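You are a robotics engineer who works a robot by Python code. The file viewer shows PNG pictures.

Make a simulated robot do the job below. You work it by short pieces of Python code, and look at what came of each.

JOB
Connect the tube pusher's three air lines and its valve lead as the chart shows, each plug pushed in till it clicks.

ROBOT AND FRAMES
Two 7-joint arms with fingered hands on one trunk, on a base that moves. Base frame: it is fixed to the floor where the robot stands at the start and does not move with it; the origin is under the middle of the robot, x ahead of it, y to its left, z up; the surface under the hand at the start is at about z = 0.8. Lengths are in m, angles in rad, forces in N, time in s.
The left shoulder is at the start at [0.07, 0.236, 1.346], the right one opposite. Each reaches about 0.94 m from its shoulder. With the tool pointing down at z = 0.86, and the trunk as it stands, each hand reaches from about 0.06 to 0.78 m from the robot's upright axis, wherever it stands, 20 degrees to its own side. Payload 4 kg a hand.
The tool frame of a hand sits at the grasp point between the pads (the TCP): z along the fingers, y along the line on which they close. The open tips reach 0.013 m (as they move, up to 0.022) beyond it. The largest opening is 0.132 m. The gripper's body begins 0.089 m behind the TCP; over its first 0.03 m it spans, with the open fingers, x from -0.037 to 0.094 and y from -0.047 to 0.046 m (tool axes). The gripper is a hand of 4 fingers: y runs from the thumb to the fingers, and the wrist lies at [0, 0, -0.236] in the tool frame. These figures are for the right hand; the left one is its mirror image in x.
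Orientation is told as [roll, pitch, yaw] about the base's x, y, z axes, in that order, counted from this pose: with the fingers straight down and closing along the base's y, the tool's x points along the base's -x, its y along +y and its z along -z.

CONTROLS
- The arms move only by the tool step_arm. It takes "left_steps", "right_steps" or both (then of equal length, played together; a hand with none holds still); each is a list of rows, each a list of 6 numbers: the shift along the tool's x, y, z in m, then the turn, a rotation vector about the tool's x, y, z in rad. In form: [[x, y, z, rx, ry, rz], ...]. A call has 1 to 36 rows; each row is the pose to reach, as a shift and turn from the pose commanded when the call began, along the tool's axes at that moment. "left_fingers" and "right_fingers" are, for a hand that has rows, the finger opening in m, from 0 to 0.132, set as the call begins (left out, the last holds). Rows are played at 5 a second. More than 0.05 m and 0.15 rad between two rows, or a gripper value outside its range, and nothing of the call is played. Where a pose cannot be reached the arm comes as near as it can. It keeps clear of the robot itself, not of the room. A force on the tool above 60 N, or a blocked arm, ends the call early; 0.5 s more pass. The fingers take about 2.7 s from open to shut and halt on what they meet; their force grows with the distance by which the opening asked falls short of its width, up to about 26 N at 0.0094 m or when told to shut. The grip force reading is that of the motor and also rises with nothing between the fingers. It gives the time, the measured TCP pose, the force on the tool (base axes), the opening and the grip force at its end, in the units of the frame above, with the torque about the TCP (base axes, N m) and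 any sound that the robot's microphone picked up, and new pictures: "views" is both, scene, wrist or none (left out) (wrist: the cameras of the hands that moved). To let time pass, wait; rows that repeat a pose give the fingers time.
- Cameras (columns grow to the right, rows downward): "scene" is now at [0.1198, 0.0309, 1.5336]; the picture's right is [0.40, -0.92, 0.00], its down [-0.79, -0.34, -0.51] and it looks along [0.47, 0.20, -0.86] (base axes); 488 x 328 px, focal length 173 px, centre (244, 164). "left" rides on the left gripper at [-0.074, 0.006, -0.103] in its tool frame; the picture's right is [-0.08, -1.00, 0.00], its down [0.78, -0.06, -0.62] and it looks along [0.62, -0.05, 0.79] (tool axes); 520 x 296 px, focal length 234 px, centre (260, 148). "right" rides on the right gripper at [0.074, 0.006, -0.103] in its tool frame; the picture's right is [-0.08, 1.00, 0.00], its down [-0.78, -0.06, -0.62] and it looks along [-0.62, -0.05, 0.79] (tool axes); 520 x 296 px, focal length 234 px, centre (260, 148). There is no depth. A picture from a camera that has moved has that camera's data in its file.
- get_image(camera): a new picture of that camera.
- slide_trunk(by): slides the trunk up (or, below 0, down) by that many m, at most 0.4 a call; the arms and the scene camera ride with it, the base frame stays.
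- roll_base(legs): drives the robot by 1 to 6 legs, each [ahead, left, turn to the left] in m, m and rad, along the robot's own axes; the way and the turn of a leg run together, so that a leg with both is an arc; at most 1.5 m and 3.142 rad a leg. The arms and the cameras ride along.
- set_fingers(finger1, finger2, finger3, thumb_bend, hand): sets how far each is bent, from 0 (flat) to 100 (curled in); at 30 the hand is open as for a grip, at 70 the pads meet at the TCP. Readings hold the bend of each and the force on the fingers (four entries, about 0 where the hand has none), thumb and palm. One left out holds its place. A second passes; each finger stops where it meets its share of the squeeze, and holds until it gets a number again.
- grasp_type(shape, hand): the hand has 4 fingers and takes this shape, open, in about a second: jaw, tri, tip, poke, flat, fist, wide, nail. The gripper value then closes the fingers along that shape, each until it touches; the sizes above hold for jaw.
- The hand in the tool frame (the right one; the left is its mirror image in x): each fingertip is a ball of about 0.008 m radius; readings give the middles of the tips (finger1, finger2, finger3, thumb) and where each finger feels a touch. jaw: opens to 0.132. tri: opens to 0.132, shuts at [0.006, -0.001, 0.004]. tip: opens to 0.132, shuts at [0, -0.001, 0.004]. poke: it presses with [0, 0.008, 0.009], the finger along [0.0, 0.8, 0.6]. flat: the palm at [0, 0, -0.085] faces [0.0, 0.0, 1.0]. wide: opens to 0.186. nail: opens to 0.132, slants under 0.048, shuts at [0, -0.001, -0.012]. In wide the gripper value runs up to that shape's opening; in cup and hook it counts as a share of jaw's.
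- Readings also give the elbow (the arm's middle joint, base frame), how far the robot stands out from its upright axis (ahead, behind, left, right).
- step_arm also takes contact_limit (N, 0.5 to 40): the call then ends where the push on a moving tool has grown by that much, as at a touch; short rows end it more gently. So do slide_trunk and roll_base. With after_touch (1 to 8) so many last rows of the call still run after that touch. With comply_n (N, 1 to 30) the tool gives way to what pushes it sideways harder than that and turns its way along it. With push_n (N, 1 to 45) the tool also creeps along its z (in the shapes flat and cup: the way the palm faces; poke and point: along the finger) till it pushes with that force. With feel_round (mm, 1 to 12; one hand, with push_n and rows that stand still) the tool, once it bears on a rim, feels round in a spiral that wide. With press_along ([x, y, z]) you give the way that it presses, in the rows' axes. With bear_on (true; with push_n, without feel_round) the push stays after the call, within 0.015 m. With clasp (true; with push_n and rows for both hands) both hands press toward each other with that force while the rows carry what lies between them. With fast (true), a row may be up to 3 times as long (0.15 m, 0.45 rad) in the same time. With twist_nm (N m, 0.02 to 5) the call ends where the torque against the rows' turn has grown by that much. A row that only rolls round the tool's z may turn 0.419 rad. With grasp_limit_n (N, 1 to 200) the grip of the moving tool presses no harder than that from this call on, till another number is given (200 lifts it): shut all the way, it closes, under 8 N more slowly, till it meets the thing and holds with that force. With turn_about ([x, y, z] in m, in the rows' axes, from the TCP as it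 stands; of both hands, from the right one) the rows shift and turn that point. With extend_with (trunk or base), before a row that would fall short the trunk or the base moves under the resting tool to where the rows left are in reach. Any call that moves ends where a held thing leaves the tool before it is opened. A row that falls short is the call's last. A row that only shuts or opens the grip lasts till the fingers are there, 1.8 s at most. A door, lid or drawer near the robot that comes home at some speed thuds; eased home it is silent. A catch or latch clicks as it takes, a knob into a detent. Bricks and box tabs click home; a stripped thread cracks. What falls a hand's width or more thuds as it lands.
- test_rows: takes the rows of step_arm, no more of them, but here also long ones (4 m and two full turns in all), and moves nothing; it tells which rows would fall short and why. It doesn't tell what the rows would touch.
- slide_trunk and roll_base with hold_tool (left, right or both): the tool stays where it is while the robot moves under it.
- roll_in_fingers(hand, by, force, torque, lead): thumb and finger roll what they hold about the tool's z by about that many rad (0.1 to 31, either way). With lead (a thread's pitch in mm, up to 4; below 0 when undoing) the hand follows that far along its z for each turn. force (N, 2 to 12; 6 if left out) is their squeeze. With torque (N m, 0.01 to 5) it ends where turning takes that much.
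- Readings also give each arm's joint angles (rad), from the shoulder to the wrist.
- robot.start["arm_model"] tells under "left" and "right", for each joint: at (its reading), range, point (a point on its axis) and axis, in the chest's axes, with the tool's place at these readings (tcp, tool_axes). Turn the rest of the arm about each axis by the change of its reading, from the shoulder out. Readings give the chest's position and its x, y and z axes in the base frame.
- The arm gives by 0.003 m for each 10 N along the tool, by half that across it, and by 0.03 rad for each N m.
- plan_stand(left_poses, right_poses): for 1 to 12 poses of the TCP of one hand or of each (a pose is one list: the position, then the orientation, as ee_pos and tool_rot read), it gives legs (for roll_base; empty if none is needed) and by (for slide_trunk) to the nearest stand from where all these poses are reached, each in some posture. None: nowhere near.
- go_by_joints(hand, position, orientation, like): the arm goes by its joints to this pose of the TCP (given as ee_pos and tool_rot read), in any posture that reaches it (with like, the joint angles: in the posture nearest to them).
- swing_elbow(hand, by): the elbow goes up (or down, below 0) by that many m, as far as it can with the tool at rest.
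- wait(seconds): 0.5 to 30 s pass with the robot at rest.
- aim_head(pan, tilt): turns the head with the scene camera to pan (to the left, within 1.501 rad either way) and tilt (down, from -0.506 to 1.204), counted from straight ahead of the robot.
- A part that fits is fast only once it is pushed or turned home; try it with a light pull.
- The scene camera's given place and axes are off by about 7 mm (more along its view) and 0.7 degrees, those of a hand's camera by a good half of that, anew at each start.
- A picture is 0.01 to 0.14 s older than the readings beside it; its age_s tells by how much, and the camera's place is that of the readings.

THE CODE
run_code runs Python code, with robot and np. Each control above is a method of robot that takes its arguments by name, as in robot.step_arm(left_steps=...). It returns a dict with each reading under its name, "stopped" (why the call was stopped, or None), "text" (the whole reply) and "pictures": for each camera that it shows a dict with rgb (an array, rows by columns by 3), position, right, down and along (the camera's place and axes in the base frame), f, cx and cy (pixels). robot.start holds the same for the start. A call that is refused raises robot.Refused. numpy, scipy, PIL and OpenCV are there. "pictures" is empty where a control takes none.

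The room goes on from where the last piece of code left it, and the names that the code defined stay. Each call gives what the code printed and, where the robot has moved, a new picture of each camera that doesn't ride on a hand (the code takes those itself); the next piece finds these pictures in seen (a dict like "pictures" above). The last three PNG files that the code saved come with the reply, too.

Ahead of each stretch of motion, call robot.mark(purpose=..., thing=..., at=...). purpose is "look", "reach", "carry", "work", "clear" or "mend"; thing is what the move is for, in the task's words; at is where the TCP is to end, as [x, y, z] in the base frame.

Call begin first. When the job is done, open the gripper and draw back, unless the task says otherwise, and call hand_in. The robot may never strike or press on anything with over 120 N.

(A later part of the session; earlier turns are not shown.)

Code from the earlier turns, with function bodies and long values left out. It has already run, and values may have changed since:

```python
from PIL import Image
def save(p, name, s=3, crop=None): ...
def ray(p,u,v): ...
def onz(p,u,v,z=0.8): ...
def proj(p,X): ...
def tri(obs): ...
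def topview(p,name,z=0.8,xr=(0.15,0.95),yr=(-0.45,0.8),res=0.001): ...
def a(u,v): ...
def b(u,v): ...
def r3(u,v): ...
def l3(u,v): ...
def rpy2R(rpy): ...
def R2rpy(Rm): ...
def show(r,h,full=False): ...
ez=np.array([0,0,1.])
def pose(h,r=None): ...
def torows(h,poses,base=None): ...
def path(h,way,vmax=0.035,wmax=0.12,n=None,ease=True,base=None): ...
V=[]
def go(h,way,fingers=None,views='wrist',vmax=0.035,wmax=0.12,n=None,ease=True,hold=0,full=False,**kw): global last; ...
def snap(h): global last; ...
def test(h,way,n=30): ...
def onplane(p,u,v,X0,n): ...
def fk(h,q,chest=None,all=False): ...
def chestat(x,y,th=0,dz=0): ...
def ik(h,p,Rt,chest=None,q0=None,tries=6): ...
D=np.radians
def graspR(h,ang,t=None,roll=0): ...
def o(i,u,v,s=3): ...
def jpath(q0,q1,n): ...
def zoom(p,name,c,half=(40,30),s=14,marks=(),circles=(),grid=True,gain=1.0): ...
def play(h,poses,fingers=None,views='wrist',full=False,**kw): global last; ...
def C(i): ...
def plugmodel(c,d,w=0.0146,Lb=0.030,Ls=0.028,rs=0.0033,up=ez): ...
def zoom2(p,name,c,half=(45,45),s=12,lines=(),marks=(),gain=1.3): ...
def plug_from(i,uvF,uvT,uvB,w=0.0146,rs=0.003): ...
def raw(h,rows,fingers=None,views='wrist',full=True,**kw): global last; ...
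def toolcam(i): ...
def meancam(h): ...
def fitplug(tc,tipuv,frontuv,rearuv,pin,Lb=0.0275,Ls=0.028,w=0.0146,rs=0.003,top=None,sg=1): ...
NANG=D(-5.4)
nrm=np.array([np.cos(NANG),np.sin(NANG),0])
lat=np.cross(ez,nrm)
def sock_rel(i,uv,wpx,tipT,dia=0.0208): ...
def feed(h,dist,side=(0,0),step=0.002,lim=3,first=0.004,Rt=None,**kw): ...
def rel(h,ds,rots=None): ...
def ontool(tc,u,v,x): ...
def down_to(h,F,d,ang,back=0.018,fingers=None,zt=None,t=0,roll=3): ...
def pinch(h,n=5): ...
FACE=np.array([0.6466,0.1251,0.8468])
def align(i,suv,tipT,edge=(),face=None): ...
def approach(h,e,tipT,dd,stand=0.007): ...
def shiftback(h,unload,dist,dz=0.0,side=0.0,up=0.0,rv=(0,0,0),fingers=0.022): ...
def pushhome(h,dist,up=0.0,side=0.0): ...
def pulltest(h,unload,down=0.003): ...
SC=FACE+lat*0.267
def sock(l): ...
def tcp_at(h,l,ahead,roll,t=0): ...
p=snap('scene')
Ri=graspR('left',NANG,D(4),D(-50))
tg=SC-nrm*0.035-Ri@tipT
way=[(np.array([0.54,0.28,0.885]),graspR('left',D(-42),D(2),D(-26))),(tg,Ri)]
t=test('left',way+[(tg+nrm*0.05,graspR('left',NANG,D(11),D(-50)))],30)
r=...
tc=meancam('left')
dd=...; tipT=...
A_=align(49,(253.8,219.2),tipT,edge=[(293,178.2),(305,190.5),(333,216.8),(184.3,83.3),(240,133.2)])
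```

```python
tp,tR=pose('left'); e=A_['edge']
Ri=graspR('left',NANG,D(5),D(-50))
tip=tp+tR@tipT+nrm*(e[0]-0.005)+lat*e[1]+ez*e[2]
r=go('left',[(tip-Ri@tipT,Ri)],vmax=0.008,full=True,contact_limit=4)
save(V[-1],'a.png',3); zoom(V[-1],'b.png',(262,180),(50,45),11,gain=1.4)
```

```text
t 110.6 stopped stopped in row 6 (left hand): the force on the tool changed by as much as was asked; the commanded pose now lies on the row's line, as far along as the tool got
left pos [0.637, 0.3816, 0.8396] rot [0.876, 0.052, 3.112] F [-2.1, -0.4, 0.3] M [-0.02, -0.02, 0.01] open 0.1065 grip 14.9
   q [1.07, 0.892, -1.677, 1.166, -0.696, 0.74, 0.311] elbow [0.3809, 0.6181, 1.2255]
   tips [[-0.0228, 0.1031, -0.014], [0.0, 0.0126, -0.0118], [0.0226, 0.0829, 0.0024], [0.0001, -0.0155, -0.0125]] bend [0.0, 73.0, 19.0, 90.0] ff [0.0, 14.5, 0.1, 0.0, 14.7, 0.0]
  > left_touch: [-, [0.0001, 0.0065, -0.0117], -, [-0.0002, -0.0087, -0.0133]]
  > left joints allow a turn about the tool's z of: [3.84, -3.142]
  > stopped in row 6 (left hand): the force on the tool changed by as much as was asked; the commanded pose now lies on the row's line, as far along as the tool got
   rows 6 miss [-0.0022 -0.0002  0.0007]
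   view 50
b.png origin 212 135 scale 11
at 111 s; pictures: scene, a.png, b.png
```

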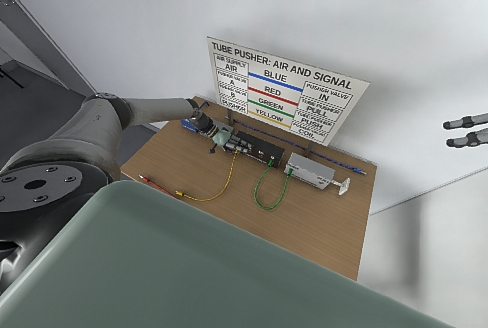

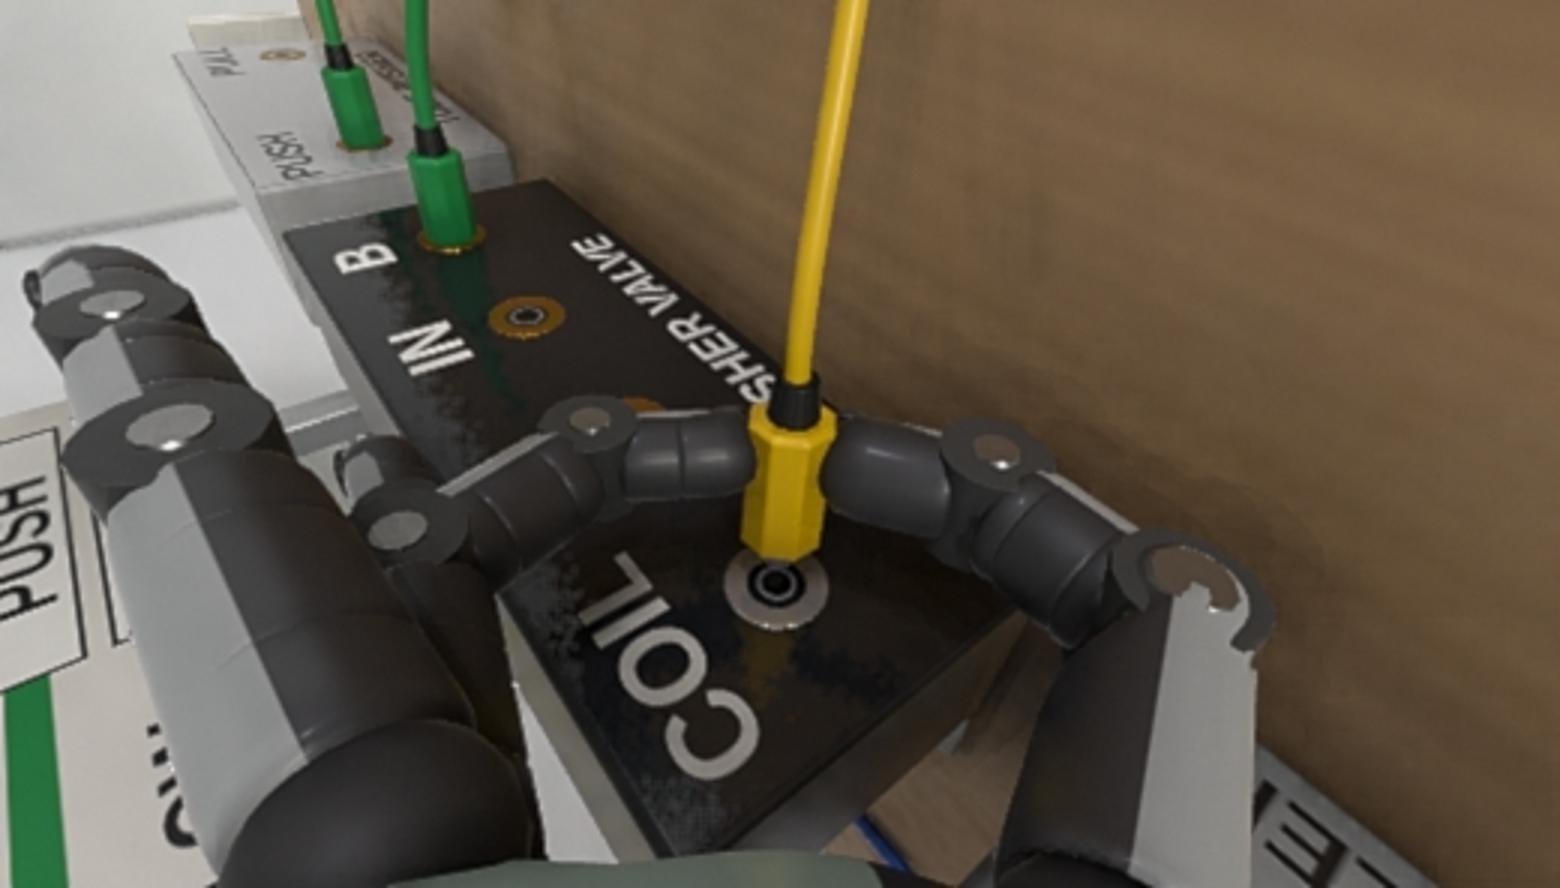

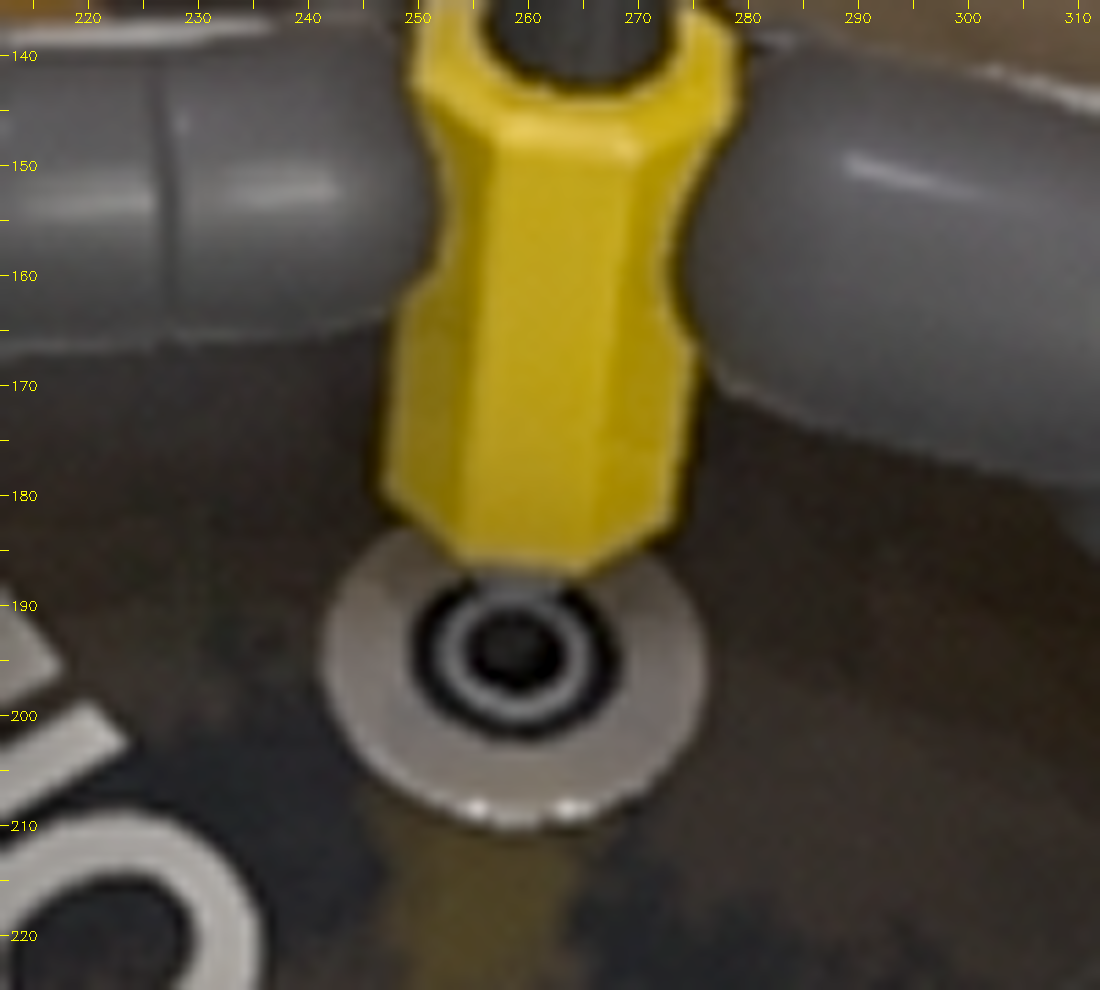

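```python
A_=align(50,(258.7,194.5),tipT,edge=[(546/3,180/3),(660/3,273/3),(775/3,366/3),(1012/3,603/3)])
for i,uv,w in ((49,(253.8,219.2),30.8),(50,(258.7,194.5),35.2)):
    X=onplane(C(i),*uv,FACE,nrm); print('ring dia',w*((X-C(i)['position'])@C(i)['along'])/234)
print(tri([(C(49),253.8,219.2),(C(50),258.7,194.5)]))
r=robot.wait(seconds=0.5); last=r; show(r,'left',True)
p=snap('scene'); save(p,'a.png',8,(130,95,290,215))
```

```text
edge offs [0.0003 0.0015 0.002  0.0151]
plane [0.6716 0.3899 0.8481] ahead,left,up [ 0.0073  0.0004 -0.0001]
height [0.674  0.3883 0.8468] ahead,left,up [ 0.0098 -0.0009 -0.0014]
edge [0.6761 0.387  0.8457] ahead,left,up [ 0.012  -0.002  -0.0026]
ring dia 0.021402807883089823
ring dia 0.02168029808282077
(array([0.67  , 0.389 , 0.8478]), [array([0.6, 0.1]), array([-0.7, -0.1])])
t 111.1 stopped None
left pos [0.6371, 0.3817, 0.8396] rot [0.876, 0.052, 3.112] F [-2.9, 0.8, -0.5] M [-0.04, -0.01, 0.05] open 0.1065 grip 15.3
   q [1.07, 0.892, -1.677, 1.166, -0.696, 0.74, 0.311] elbow [0.3809, 0.6181, 1.2255]
   tips [[-0.0228, 0.1031, -0.014], [0.0, 0.0126, -0.0118], [0.0226, 0.0829, 0.0024], [0.0001, -0.0155, -0.0125]] bend [0.0, 73.0, 19.0, 90.0] ff [0.1, 14.6, 0.0, 0.1, 14.7, 0.0]
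  > left_touch: [-, [0.0003, 0.0072, -0.0115], -, [0.0008, -0.0074, -0.0134]]
   view 51
at 111 s; pictures: scene, a.png
```

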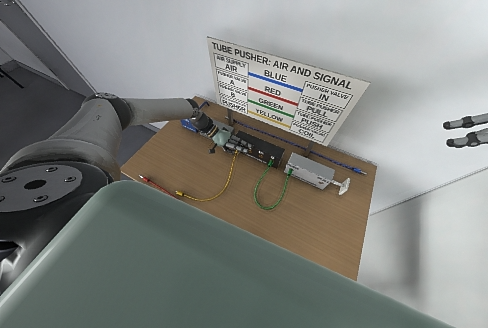

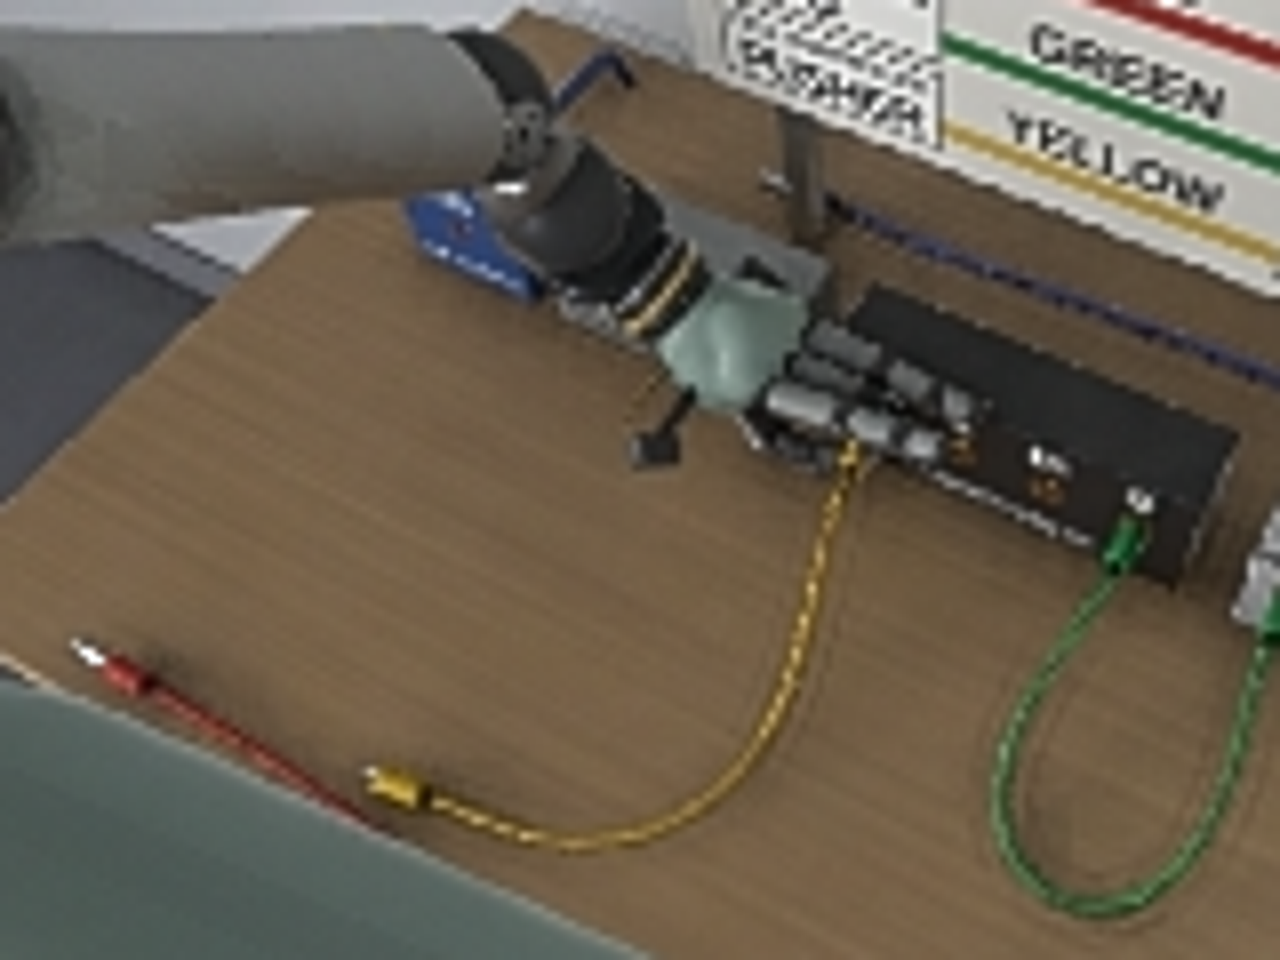

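```python
robot.mark(purpose='work',thing='push yellow plug into PUSHER VALVE COIL',at=[0.652,0.381,0.84])
def forces(r,h='left'):
    F=np.array(r[h+'_wrist_force']); print('F ahead %.1f left %.1f up %.1f'%(F@nrm,F@lat,F[2]),'heard',r.get('heard'))
r=raw('left',rel('left',[(0.0015,0.0002,0.0002),(0.003,0.0003,0.0003),(0.003,0.0003,0.0003),(0.003,0.0003,0.0003)])); forces(r)
zoom(V[-1],'b.png',(262,180),(40,40),14,gain=1.7)
zoom(V[10],'a.png',(25,30),(25,30),14,gain=1.2)
```

```text
t 112.0 stopped None
left pos [0.6376, 0.3817, 0.8385] rot [0.876, 0.05, 3.111] F [-7.6, -0.2, -0.1] M [-0.04, -0.06, 0.08] open 0.1063 grip 15.3
   q [1.072, 0.885, -1.681, 1.154, -0.702, 0.747, 0.309] elbow [0.3821, 0.6195, 1.2212]
   tips [[-0.0228, 0.1031, -0.014], [0.0, 0.0126, -0.0118], [0.0226, 0.0829, 0.0024], [0.0, -0.0153, -0.0144]] bend [0.0, 73.0, 19.0, 90.0] ff [0.1, 15.2, 0.0, 0.0, 14.6, 0.0]
  > left_touch: [-, [-0.0004, 0.0064, -0.0114], -, [0.0, -0.0083, -0.013]]
  > left joints allow a turn about the tool's z of: [4.014, -3.142]
   view 52
F ahead -7.5 left -0.9 up -0.1 heard None
b.png origin 222 140 scale 14
a.png origin 0 0 scale 14
at 112 s; pictures: scene, b.png, a.png
```

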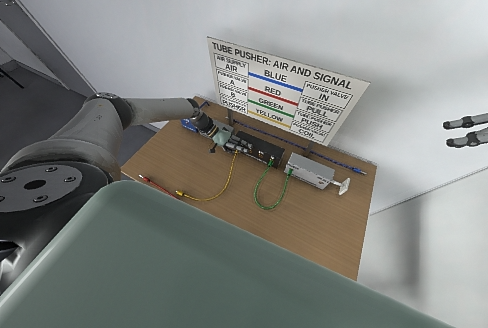

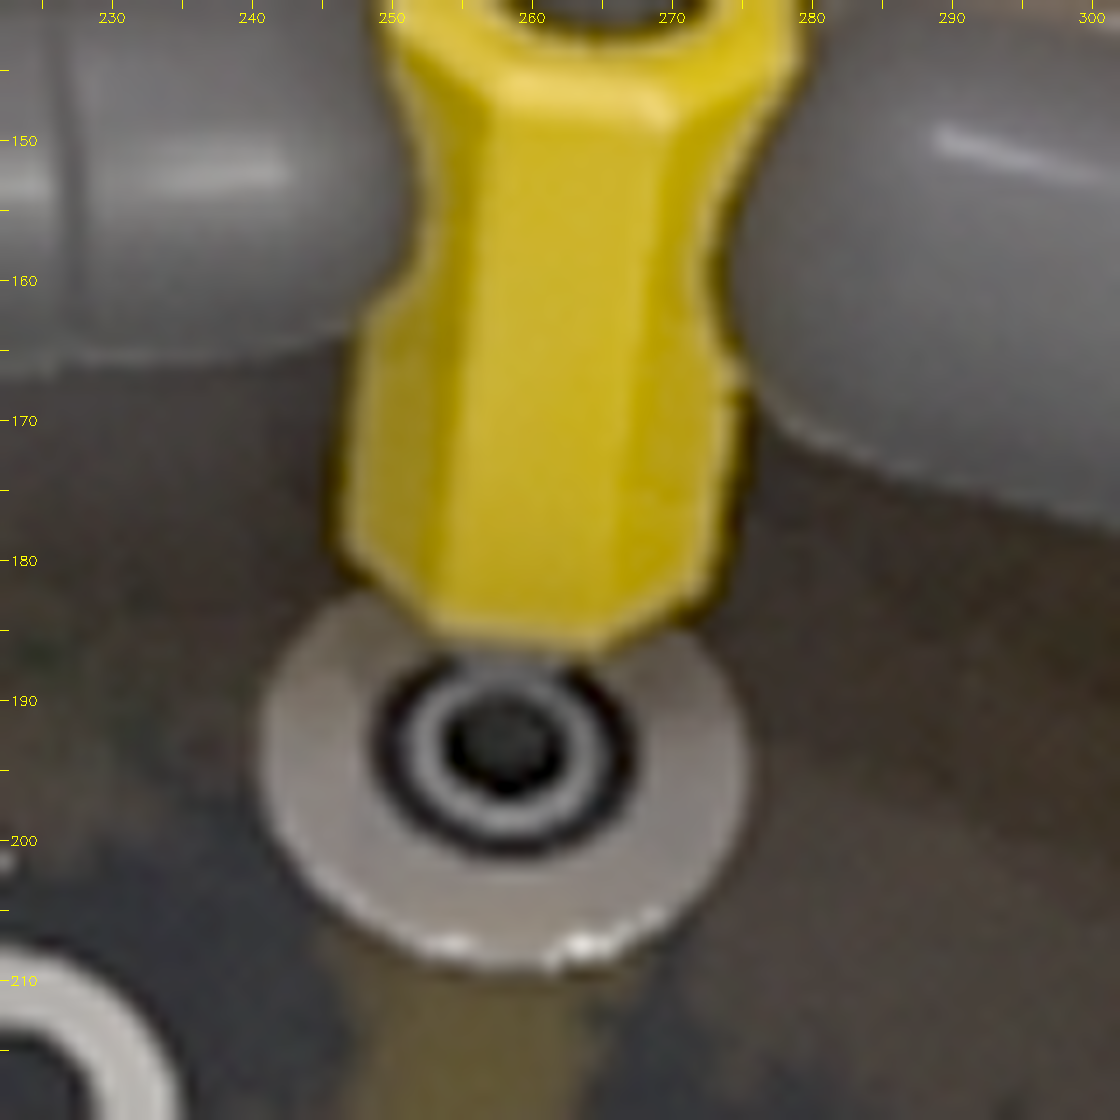

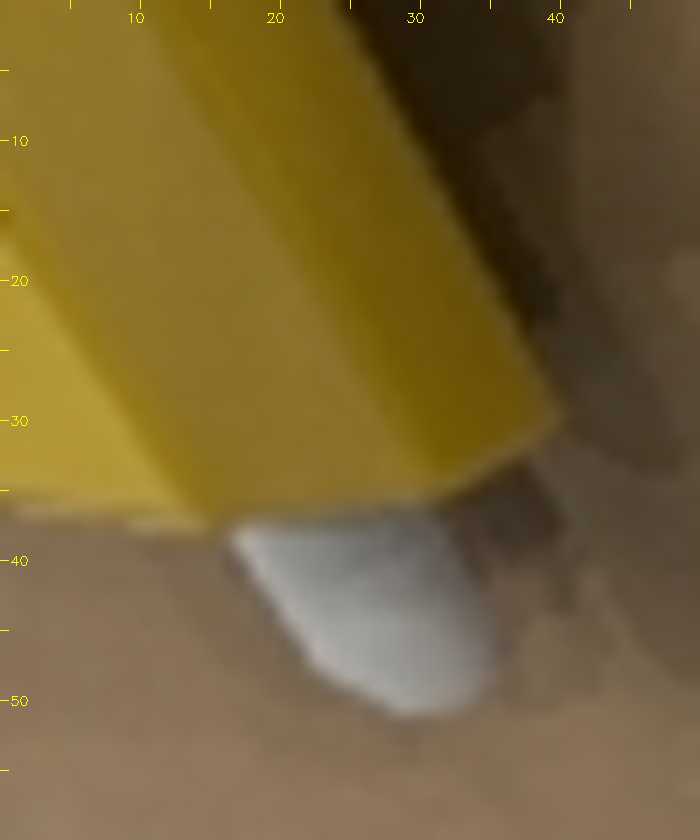

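```python
r=raw('left',rel('left',[(0.0015,0.0,0.0003),(0.003,-0.0002,0.0006),(0.003,-0.0002,0.0006),(0.003,-0.0002,0.0006)]),grasp_limit_n=26); forces(r)
zoom(V[-1],'b.png',(262,175),(40,45),13,gain=1.7)
```

```text
t 112.9 stopped None
left pos [0.6385, 0.3812, 0.838] rot [0.874, 0.048, 3.111] F [-12.8, 0.3, 0.3] M [-0.02, -0.15, 0.11] open 0.1063 grip 14.8
   q [1.072, 0.878, -1.681, 1.145, -0.703, 0.749, 0.309] elbow [0.3857, 0.6169, 1.2249]
   tips [[-0.0228, 0.1031, -0.014], [0.0, 0.0126, -0.0118], [0.0239, 0.086, 0.0012], [0.0, -0.0153, -0.0144]] bend [0.0, 73.0, 17.0, 90.0] ff [0.0, 15.4, 0.0, 0.1, 14.7, 0.0]
  > left_touch: [-, [-0.0002, 0.0067, -0.0122], -, [-0.0007, -0.0079, -0.0134]]
  > left joints allow a turn about the tool's z of: [4.014, -3.142]
   view 53
F ahead -12.8 left -0.9 up 0.3 heard None
b.png origin 222 130 scale 13
at 113 s; pictures: scene, b.png
```

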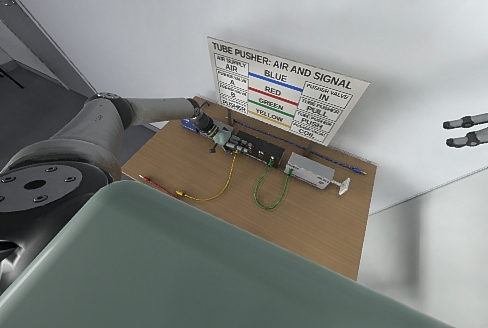

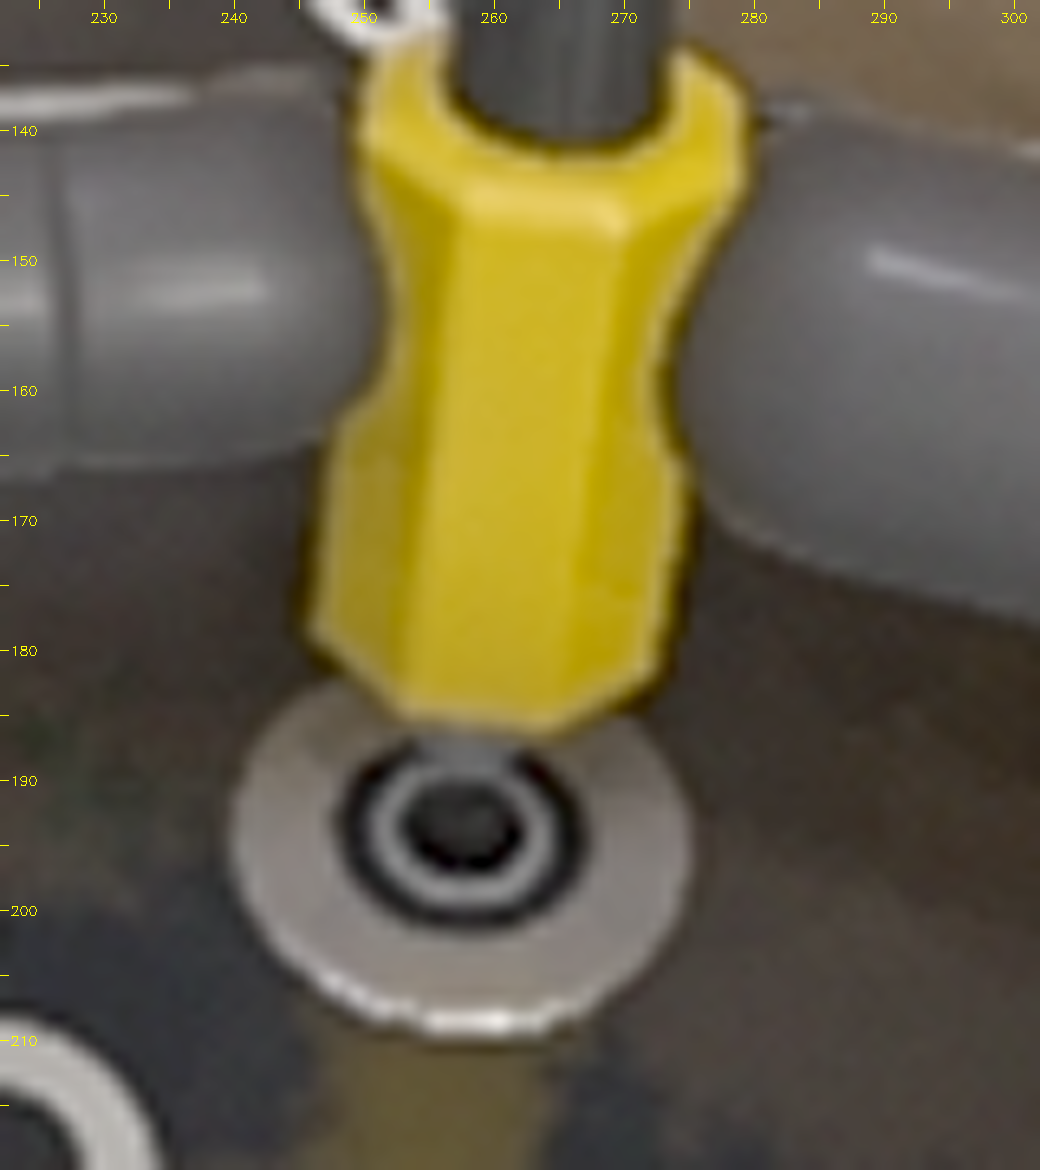

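```python
robot.mark(purpose='mend',thing='yellow plug, line up with COIL anew',at=[0.635,0.383,0.841])
r=raw('left',rel('left',[(-0.004,0,-0.0005),(-0.008,0,-0.0009),(-0.0095,0,-0.0009)])); forces(r)
zoom(V[-1],'b.png',(262,175),(40,45),13,gain=1.7)
def enh(p,name,c,half,s):
    x0,y0=c[0]-half[0],c[1]-half[1]; im=np.asarray(p['rgb']).astype(np.float32)[y0:c[1]+half[1],x0:c[0]+half[0]]
    m=np.median(im,(0,1)); im=np.clip((im-m)*4+128,0,255).astype(np.uint8); Image.fromarray(im).resize((im.shape[1]*s,im.shape[0]*s),Image.BICUBIC).save(name)
enh(V[41],'a.png',(258,140),(30,25),14)
```

```text
t 114.0 stopped None
left pos [0.6363, 0.3812, 0.8384] rot [0.876, 0.051, 3.111] F [-0.8, 0.3, 0.3] M [-0.01, -0.01, -0.02] open 0.1063 grip 15.0
   q [1.065, 0.899, -1.672, 1.175, -0.698, 0.737, 0.309] elbow [0.3798, 0.6243, 1.2245]
   tips [[-0.0228, 0.1031, -0.014], [0.0, 0.0126, -0.0118], [0.0232, 0.0866, 0.0002], [0.0, -0.0153, -0.0144]] bend [0.0, 73.0, 16.0, 90.0] ff [0.0, 14.9, 0.1, 0.1, 15.1, 0.0]
  > left_touch: [-, [0.0, 0.007, -0.012], -, [0.0, -0.0084, -0.0136]]
  > left joints allow a turn about the tool's z of: [3.84, -3.142]
   view 54
F ahead -0.8 left 0.2 up 0.3 heard None
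b.png origin 222 130 scale 13
at 114 s; pictures: scene, b.png, a.png
```

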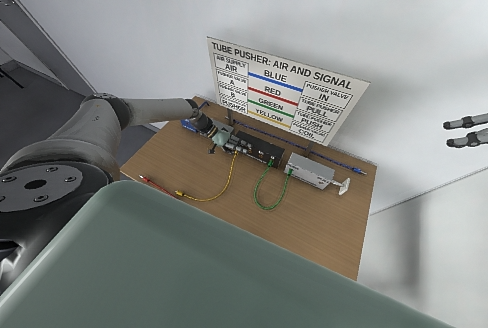

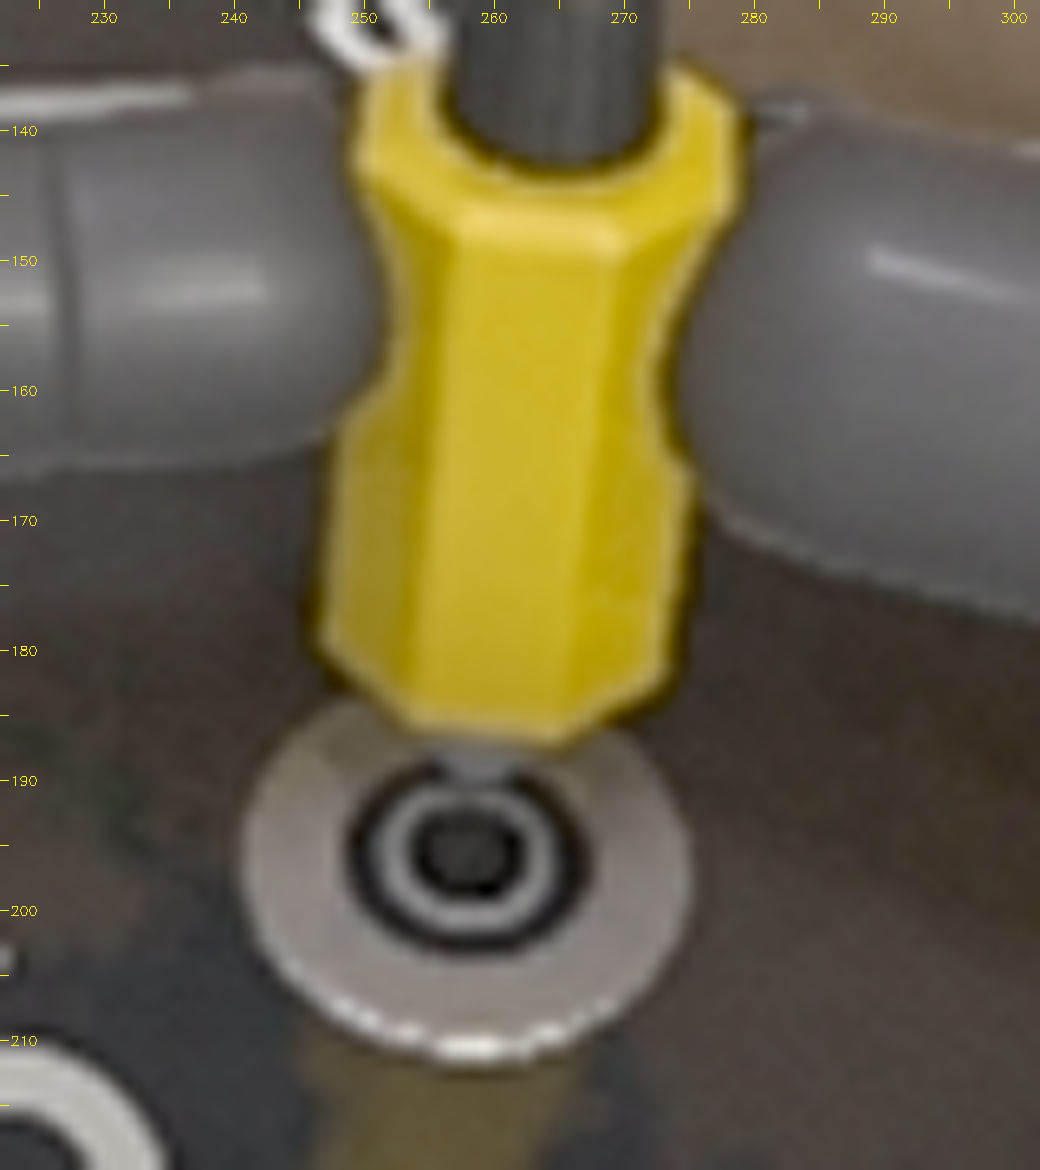

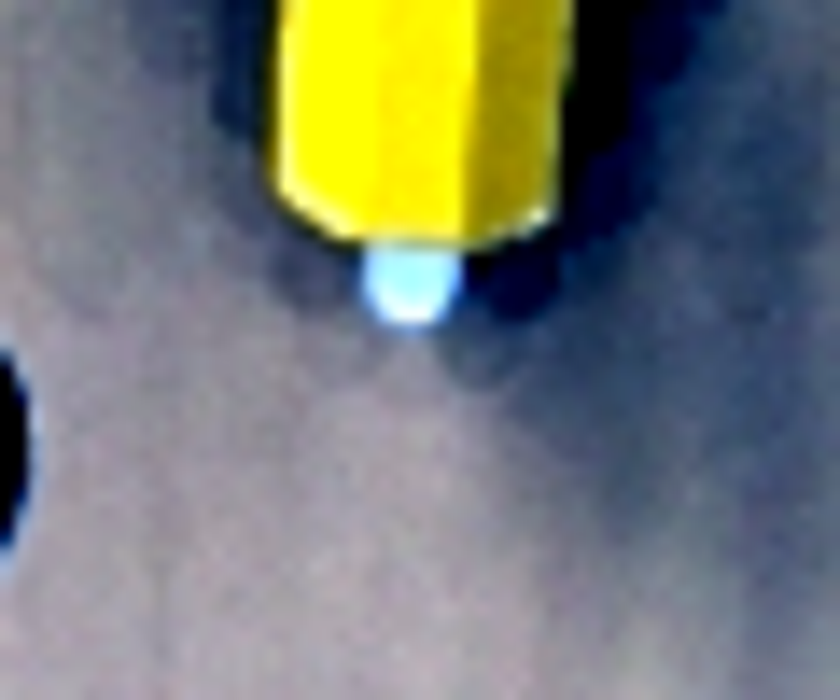

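```python
tp,tR=pose('left'); uz=-tR[:,2]; uz=uz-nrm*(uz@nrm); uz/=np.linalg.norm(uz); print(uz@lat,uz[2])
sh=uz*0.0025+tR[:,1]*0.0003
ps=[(tp+sh*0.6-nrm*0.0005,tR),(tp+sh-nrm*0.0005,tR)]+[(tp+sh+nrm*x,tR) for x in np.arange(0.001,0.0076,0.0013)]
r=play('left',ps,contact_limit=3,full=True); forces(r); print('went',(pose('left')[0]-tp)@nrm)
zoom(V[-1],'b.png',(262,175),(40,45),13,gain=1.7)
```

```text
0.7671001124762249 0.6415274097331797
t 116.1 stopped stopped in row 8 (left hand): the force on the tool changed by as much as was asked; the commanded pose now lies on the row's line, as far along as the tool got
left pos [0.6399, 0.3835, 0.8406] rot [0.875, 0.054, 3.112] F [-0.5, 0.8, -0.3] M [0.0, -0.03, -0.02] open 0.1063 grip 15.6
   q [1.073, 0.888, -1.676, 1.155, -0.707, 0.747, 0.304] elbow [0.3842, 0.6198, 1.2248]
   tips [[-0.0228, 0.1031, -0.014], [0.0, 0.0126, -0.0118], [0.0232, 0.0866, 0.0002], [0.0, -0.0153, -0.0144]] bend [0.0, 73.0, 16.0, 90.0] ff [0.0, 15.4, 0.1, 0.0, 15.0, 0.1]
  > left_touch: [-, [0.0004, 0.0071, -0.0119], -, [0.0004, -0.0083, -0.0129]]
  > left joints allow a turn about the tool's z of: [4.014, -3.142]
  > stopped in row 8 (left hand): the force on the tool changed by as much as was asked; the commanded pose now lies on the row's line, as far along as the tool got
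   rows 8 miss [-0.004   0.0013  0.0004]
   view 55
F ahead -0.6 left 0.7 up -0.3 heard None
went 0.00336757395193855
b.png origin 222 130 scale 13
at 116 s; pictures: scene, b.png
```

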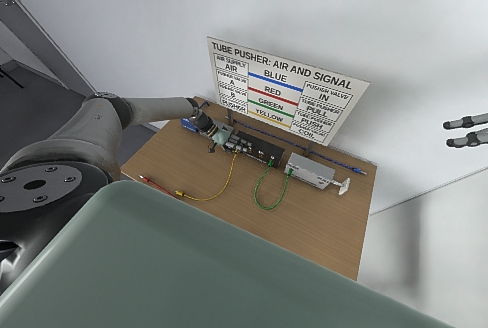

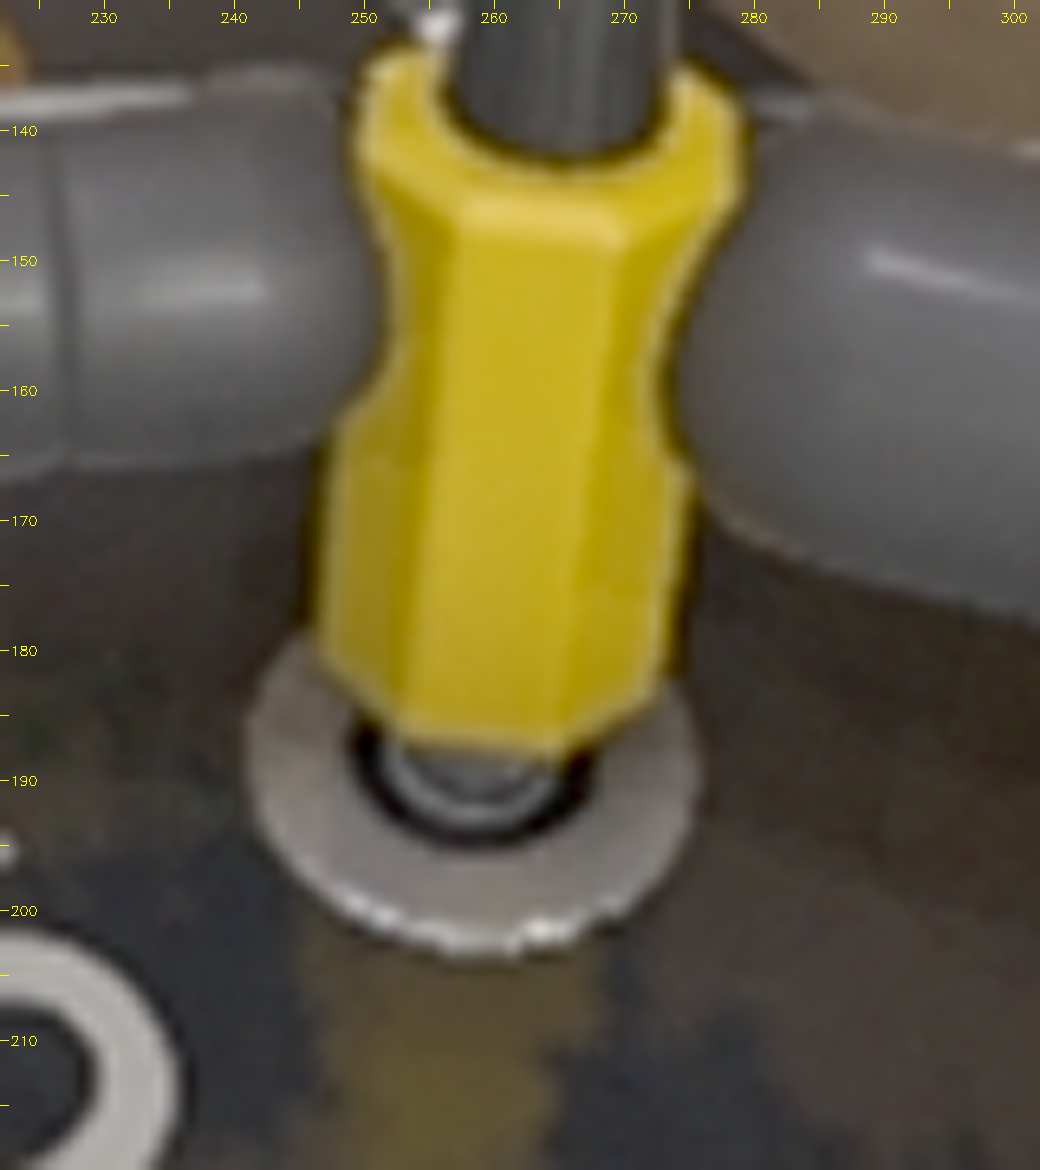

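```python
robot.mark(purpose='work',thing='push yellow plug into PUSHER VALVE COIL',at=[0.650,0.383,0.841])
r=raw('left',rel('left',[(x,0.0007+0.00003*k,0.0005+0.0002*k) for k,x in enumerate((0.001,0.003,0.005,0.007,0.009))])); forces(r)
zoom(V[-1],'b.png',(262,175),(40,45),13,gain=1.7)
```

```text
t 117.6 stopped None
left pos [0.6418, 0.3831, 0.8414] rot [0.876, 0.045, 3.111] F [-12.7, 1.5, 0.2] M [0.01, -0.09, 0.12] open 0.1063 grip 15.0
   q [1.08, 0.871, -1.682, 1.126, -0.719, 0.761, 0.304] elbow [0.3872, 0.6143, 1.2242]
   tips [[-0.0228, 0.1031, -0.014], [0.0, 0.0126, -0.0118], [0.0232, 0.0866, 0.0002], [0.0, -0.0153, -0.0144]] bend [0.0, 73.0, 16.0, 90.0] ff [0.0, 15.6, 0.1, 0.0, 15.3, 0.1]
  > left_touch: [-, [0.0, 0.0074, -0.0121], -, [0.0, -0.0075, -0.013]]
  > left joints allow a turn about the tool's z of: [4.014, -3.142]
   view 56
F ahead -12.8 left 0.3 up 0.2 heard None
b.png origin 222 130 scale 13
at 118 s; pictures: scene, b.png
```

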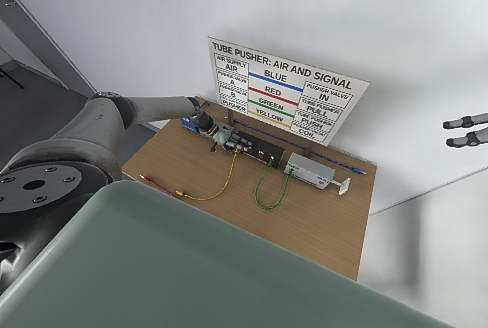

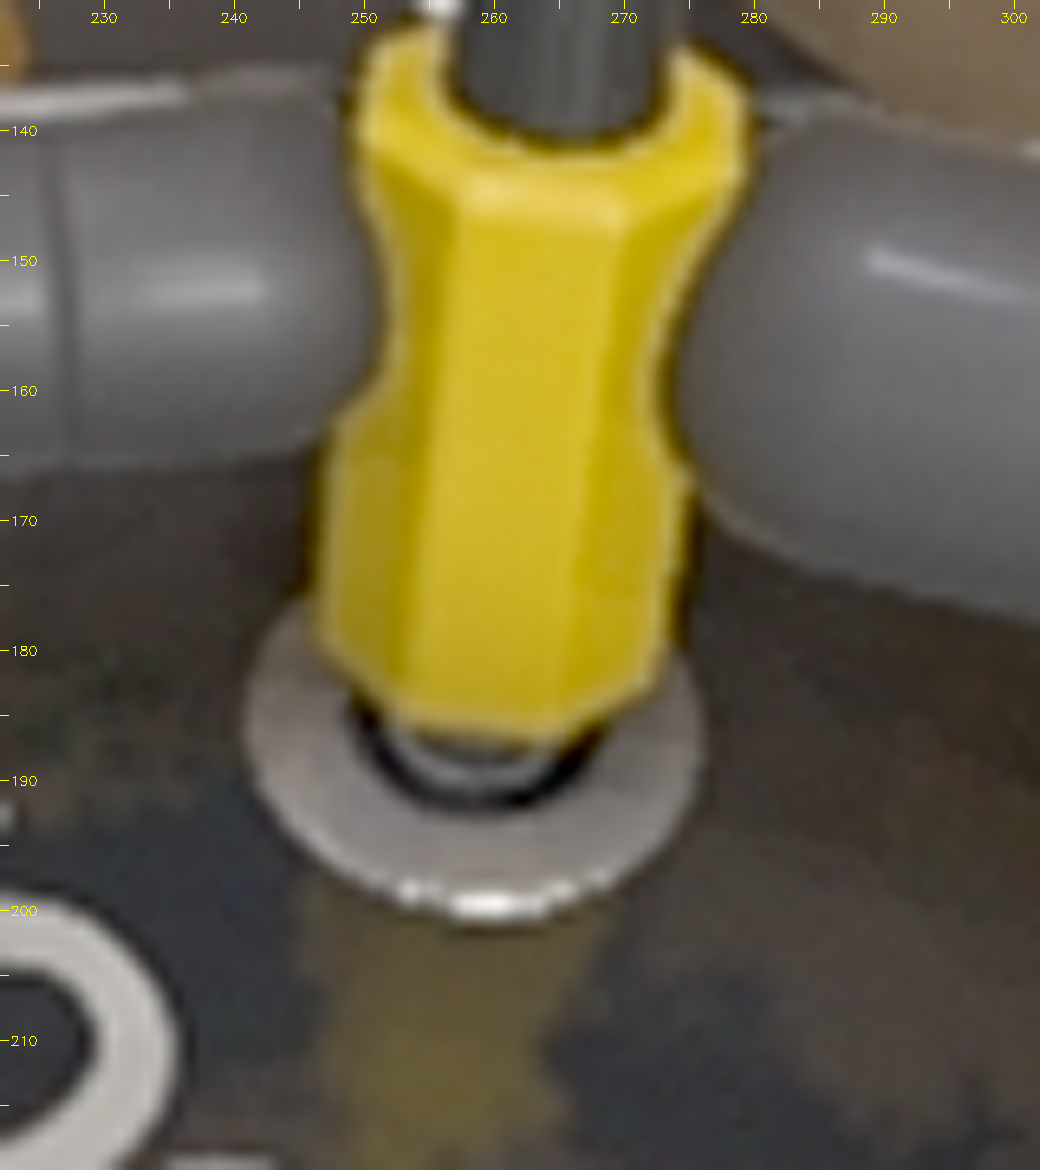

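```python
r=raw('left',rel('left',[(x,0.77*s,0.64*s+0.0001*k) for k,(x,s) in enumerate(((0,0.0008),(0,0.0016),(0.001,0.0024),(0.002,0.0026),(0.003,0.0026)))])); forces(r)
zoom(V[-1],'b.png',(262,175),(40,45),13,gain=1.7)
```

```text
t 118.8 stopped None
left pos [0.6447, 0.3853, 0.8427] rot [0.877, 0.044, 3.111] F [-15.7, 0.8, 1.9] M [-0.02, -0.13, 0.11] open 0.1062 grip 15.7
   q [1.087, 0.864, -1.688, 1.11, -0.724, 0.773, 0.298] elbow [0.3868, 0.6141, 1.2225]
   tips [[-0.0228, 0.1031, -0.014], [0.0, 0.0126, -0.0118], [0.0232, 0.0866, 0.0002], [0.0, -0.0153, -0.0144]] bend [0.0, 73.0, 16.0, 90.0] ff [0.0, 16.2, 0.1, 0.1, 14.6, 0.1]
  > left_touch: [-, [0.0004, 0.0072, -0.0122], -, [-0.0001, -0.008, -0.0127]]
  > left joints allow a turn about the tool's z of: [4.014, -3.316]
   view 57
F ahead -15.7 left -0.7 up 1.9 heard None
b.png origin 222 130 scale 13
at 119 s; pictures: scene, b.png
```

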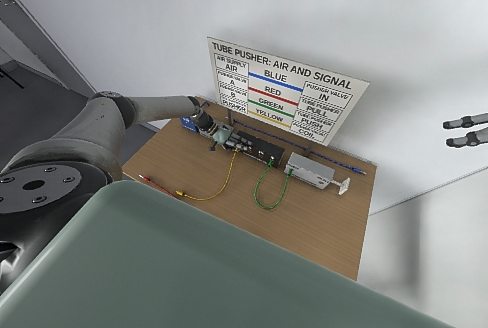

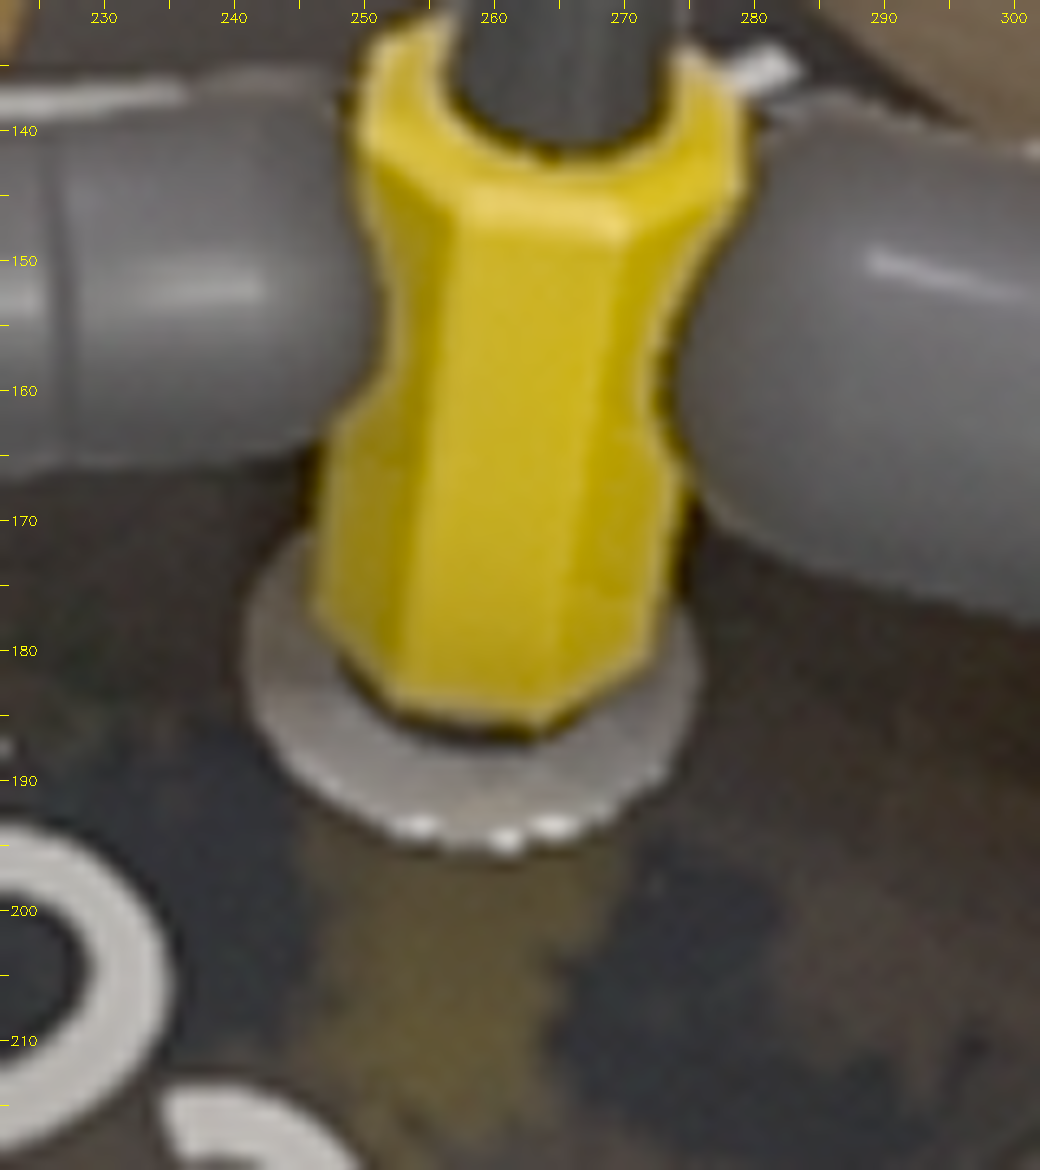

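```python
r=raw('left',rel('left',[(x,0.0,0.0005+0.0002*k) for k,x in enumerate((0.001,0.0025,0.004,0.0055))])); forces(r)
zoom(V[-1],'b.png',(262,170),(40,45),13,gain=1.7)
```

```text
t 119.8 stopped None
left pos [0.6488, 0.3852, 0.8427] rot [0.873, 0.043, 3.116] F [-18.6, 1.1, 2.2] M [0.0, -0.22, 0.33] open 0.1061 grip 16.4
   q [1.091, 0.853, -1.688, 1.093, -0.728, 0.778, 0.298] elbow [0.3926, 0.611, 1.2221]
   tips [[-0.0228, 0.1031, -0.014], [0.0, 0.0126, -0.0118], [0.0232, 0.0866, 0.0002], [0.0, -0.0153, -0.0144]] bend [0.0, 73.0, 15.0, 90.0] ff [0.0, 16.5, 0.0, 0.0, 14.9, 2.2]
  > left_touch: [-, [-0.0003, 0.0065, -0.0119], -, [-0.0003, -0.0078, -0.0124]]
  > left joints allow a turn about the tool's z of: [4.014, -3.316]
  > heard: snap
   view 58
F ahead -18.6 left -0.7 up 2.2 heard snap
b.png origin 222 125 scale 13
at 120 s; pictures: scene, b.png
```

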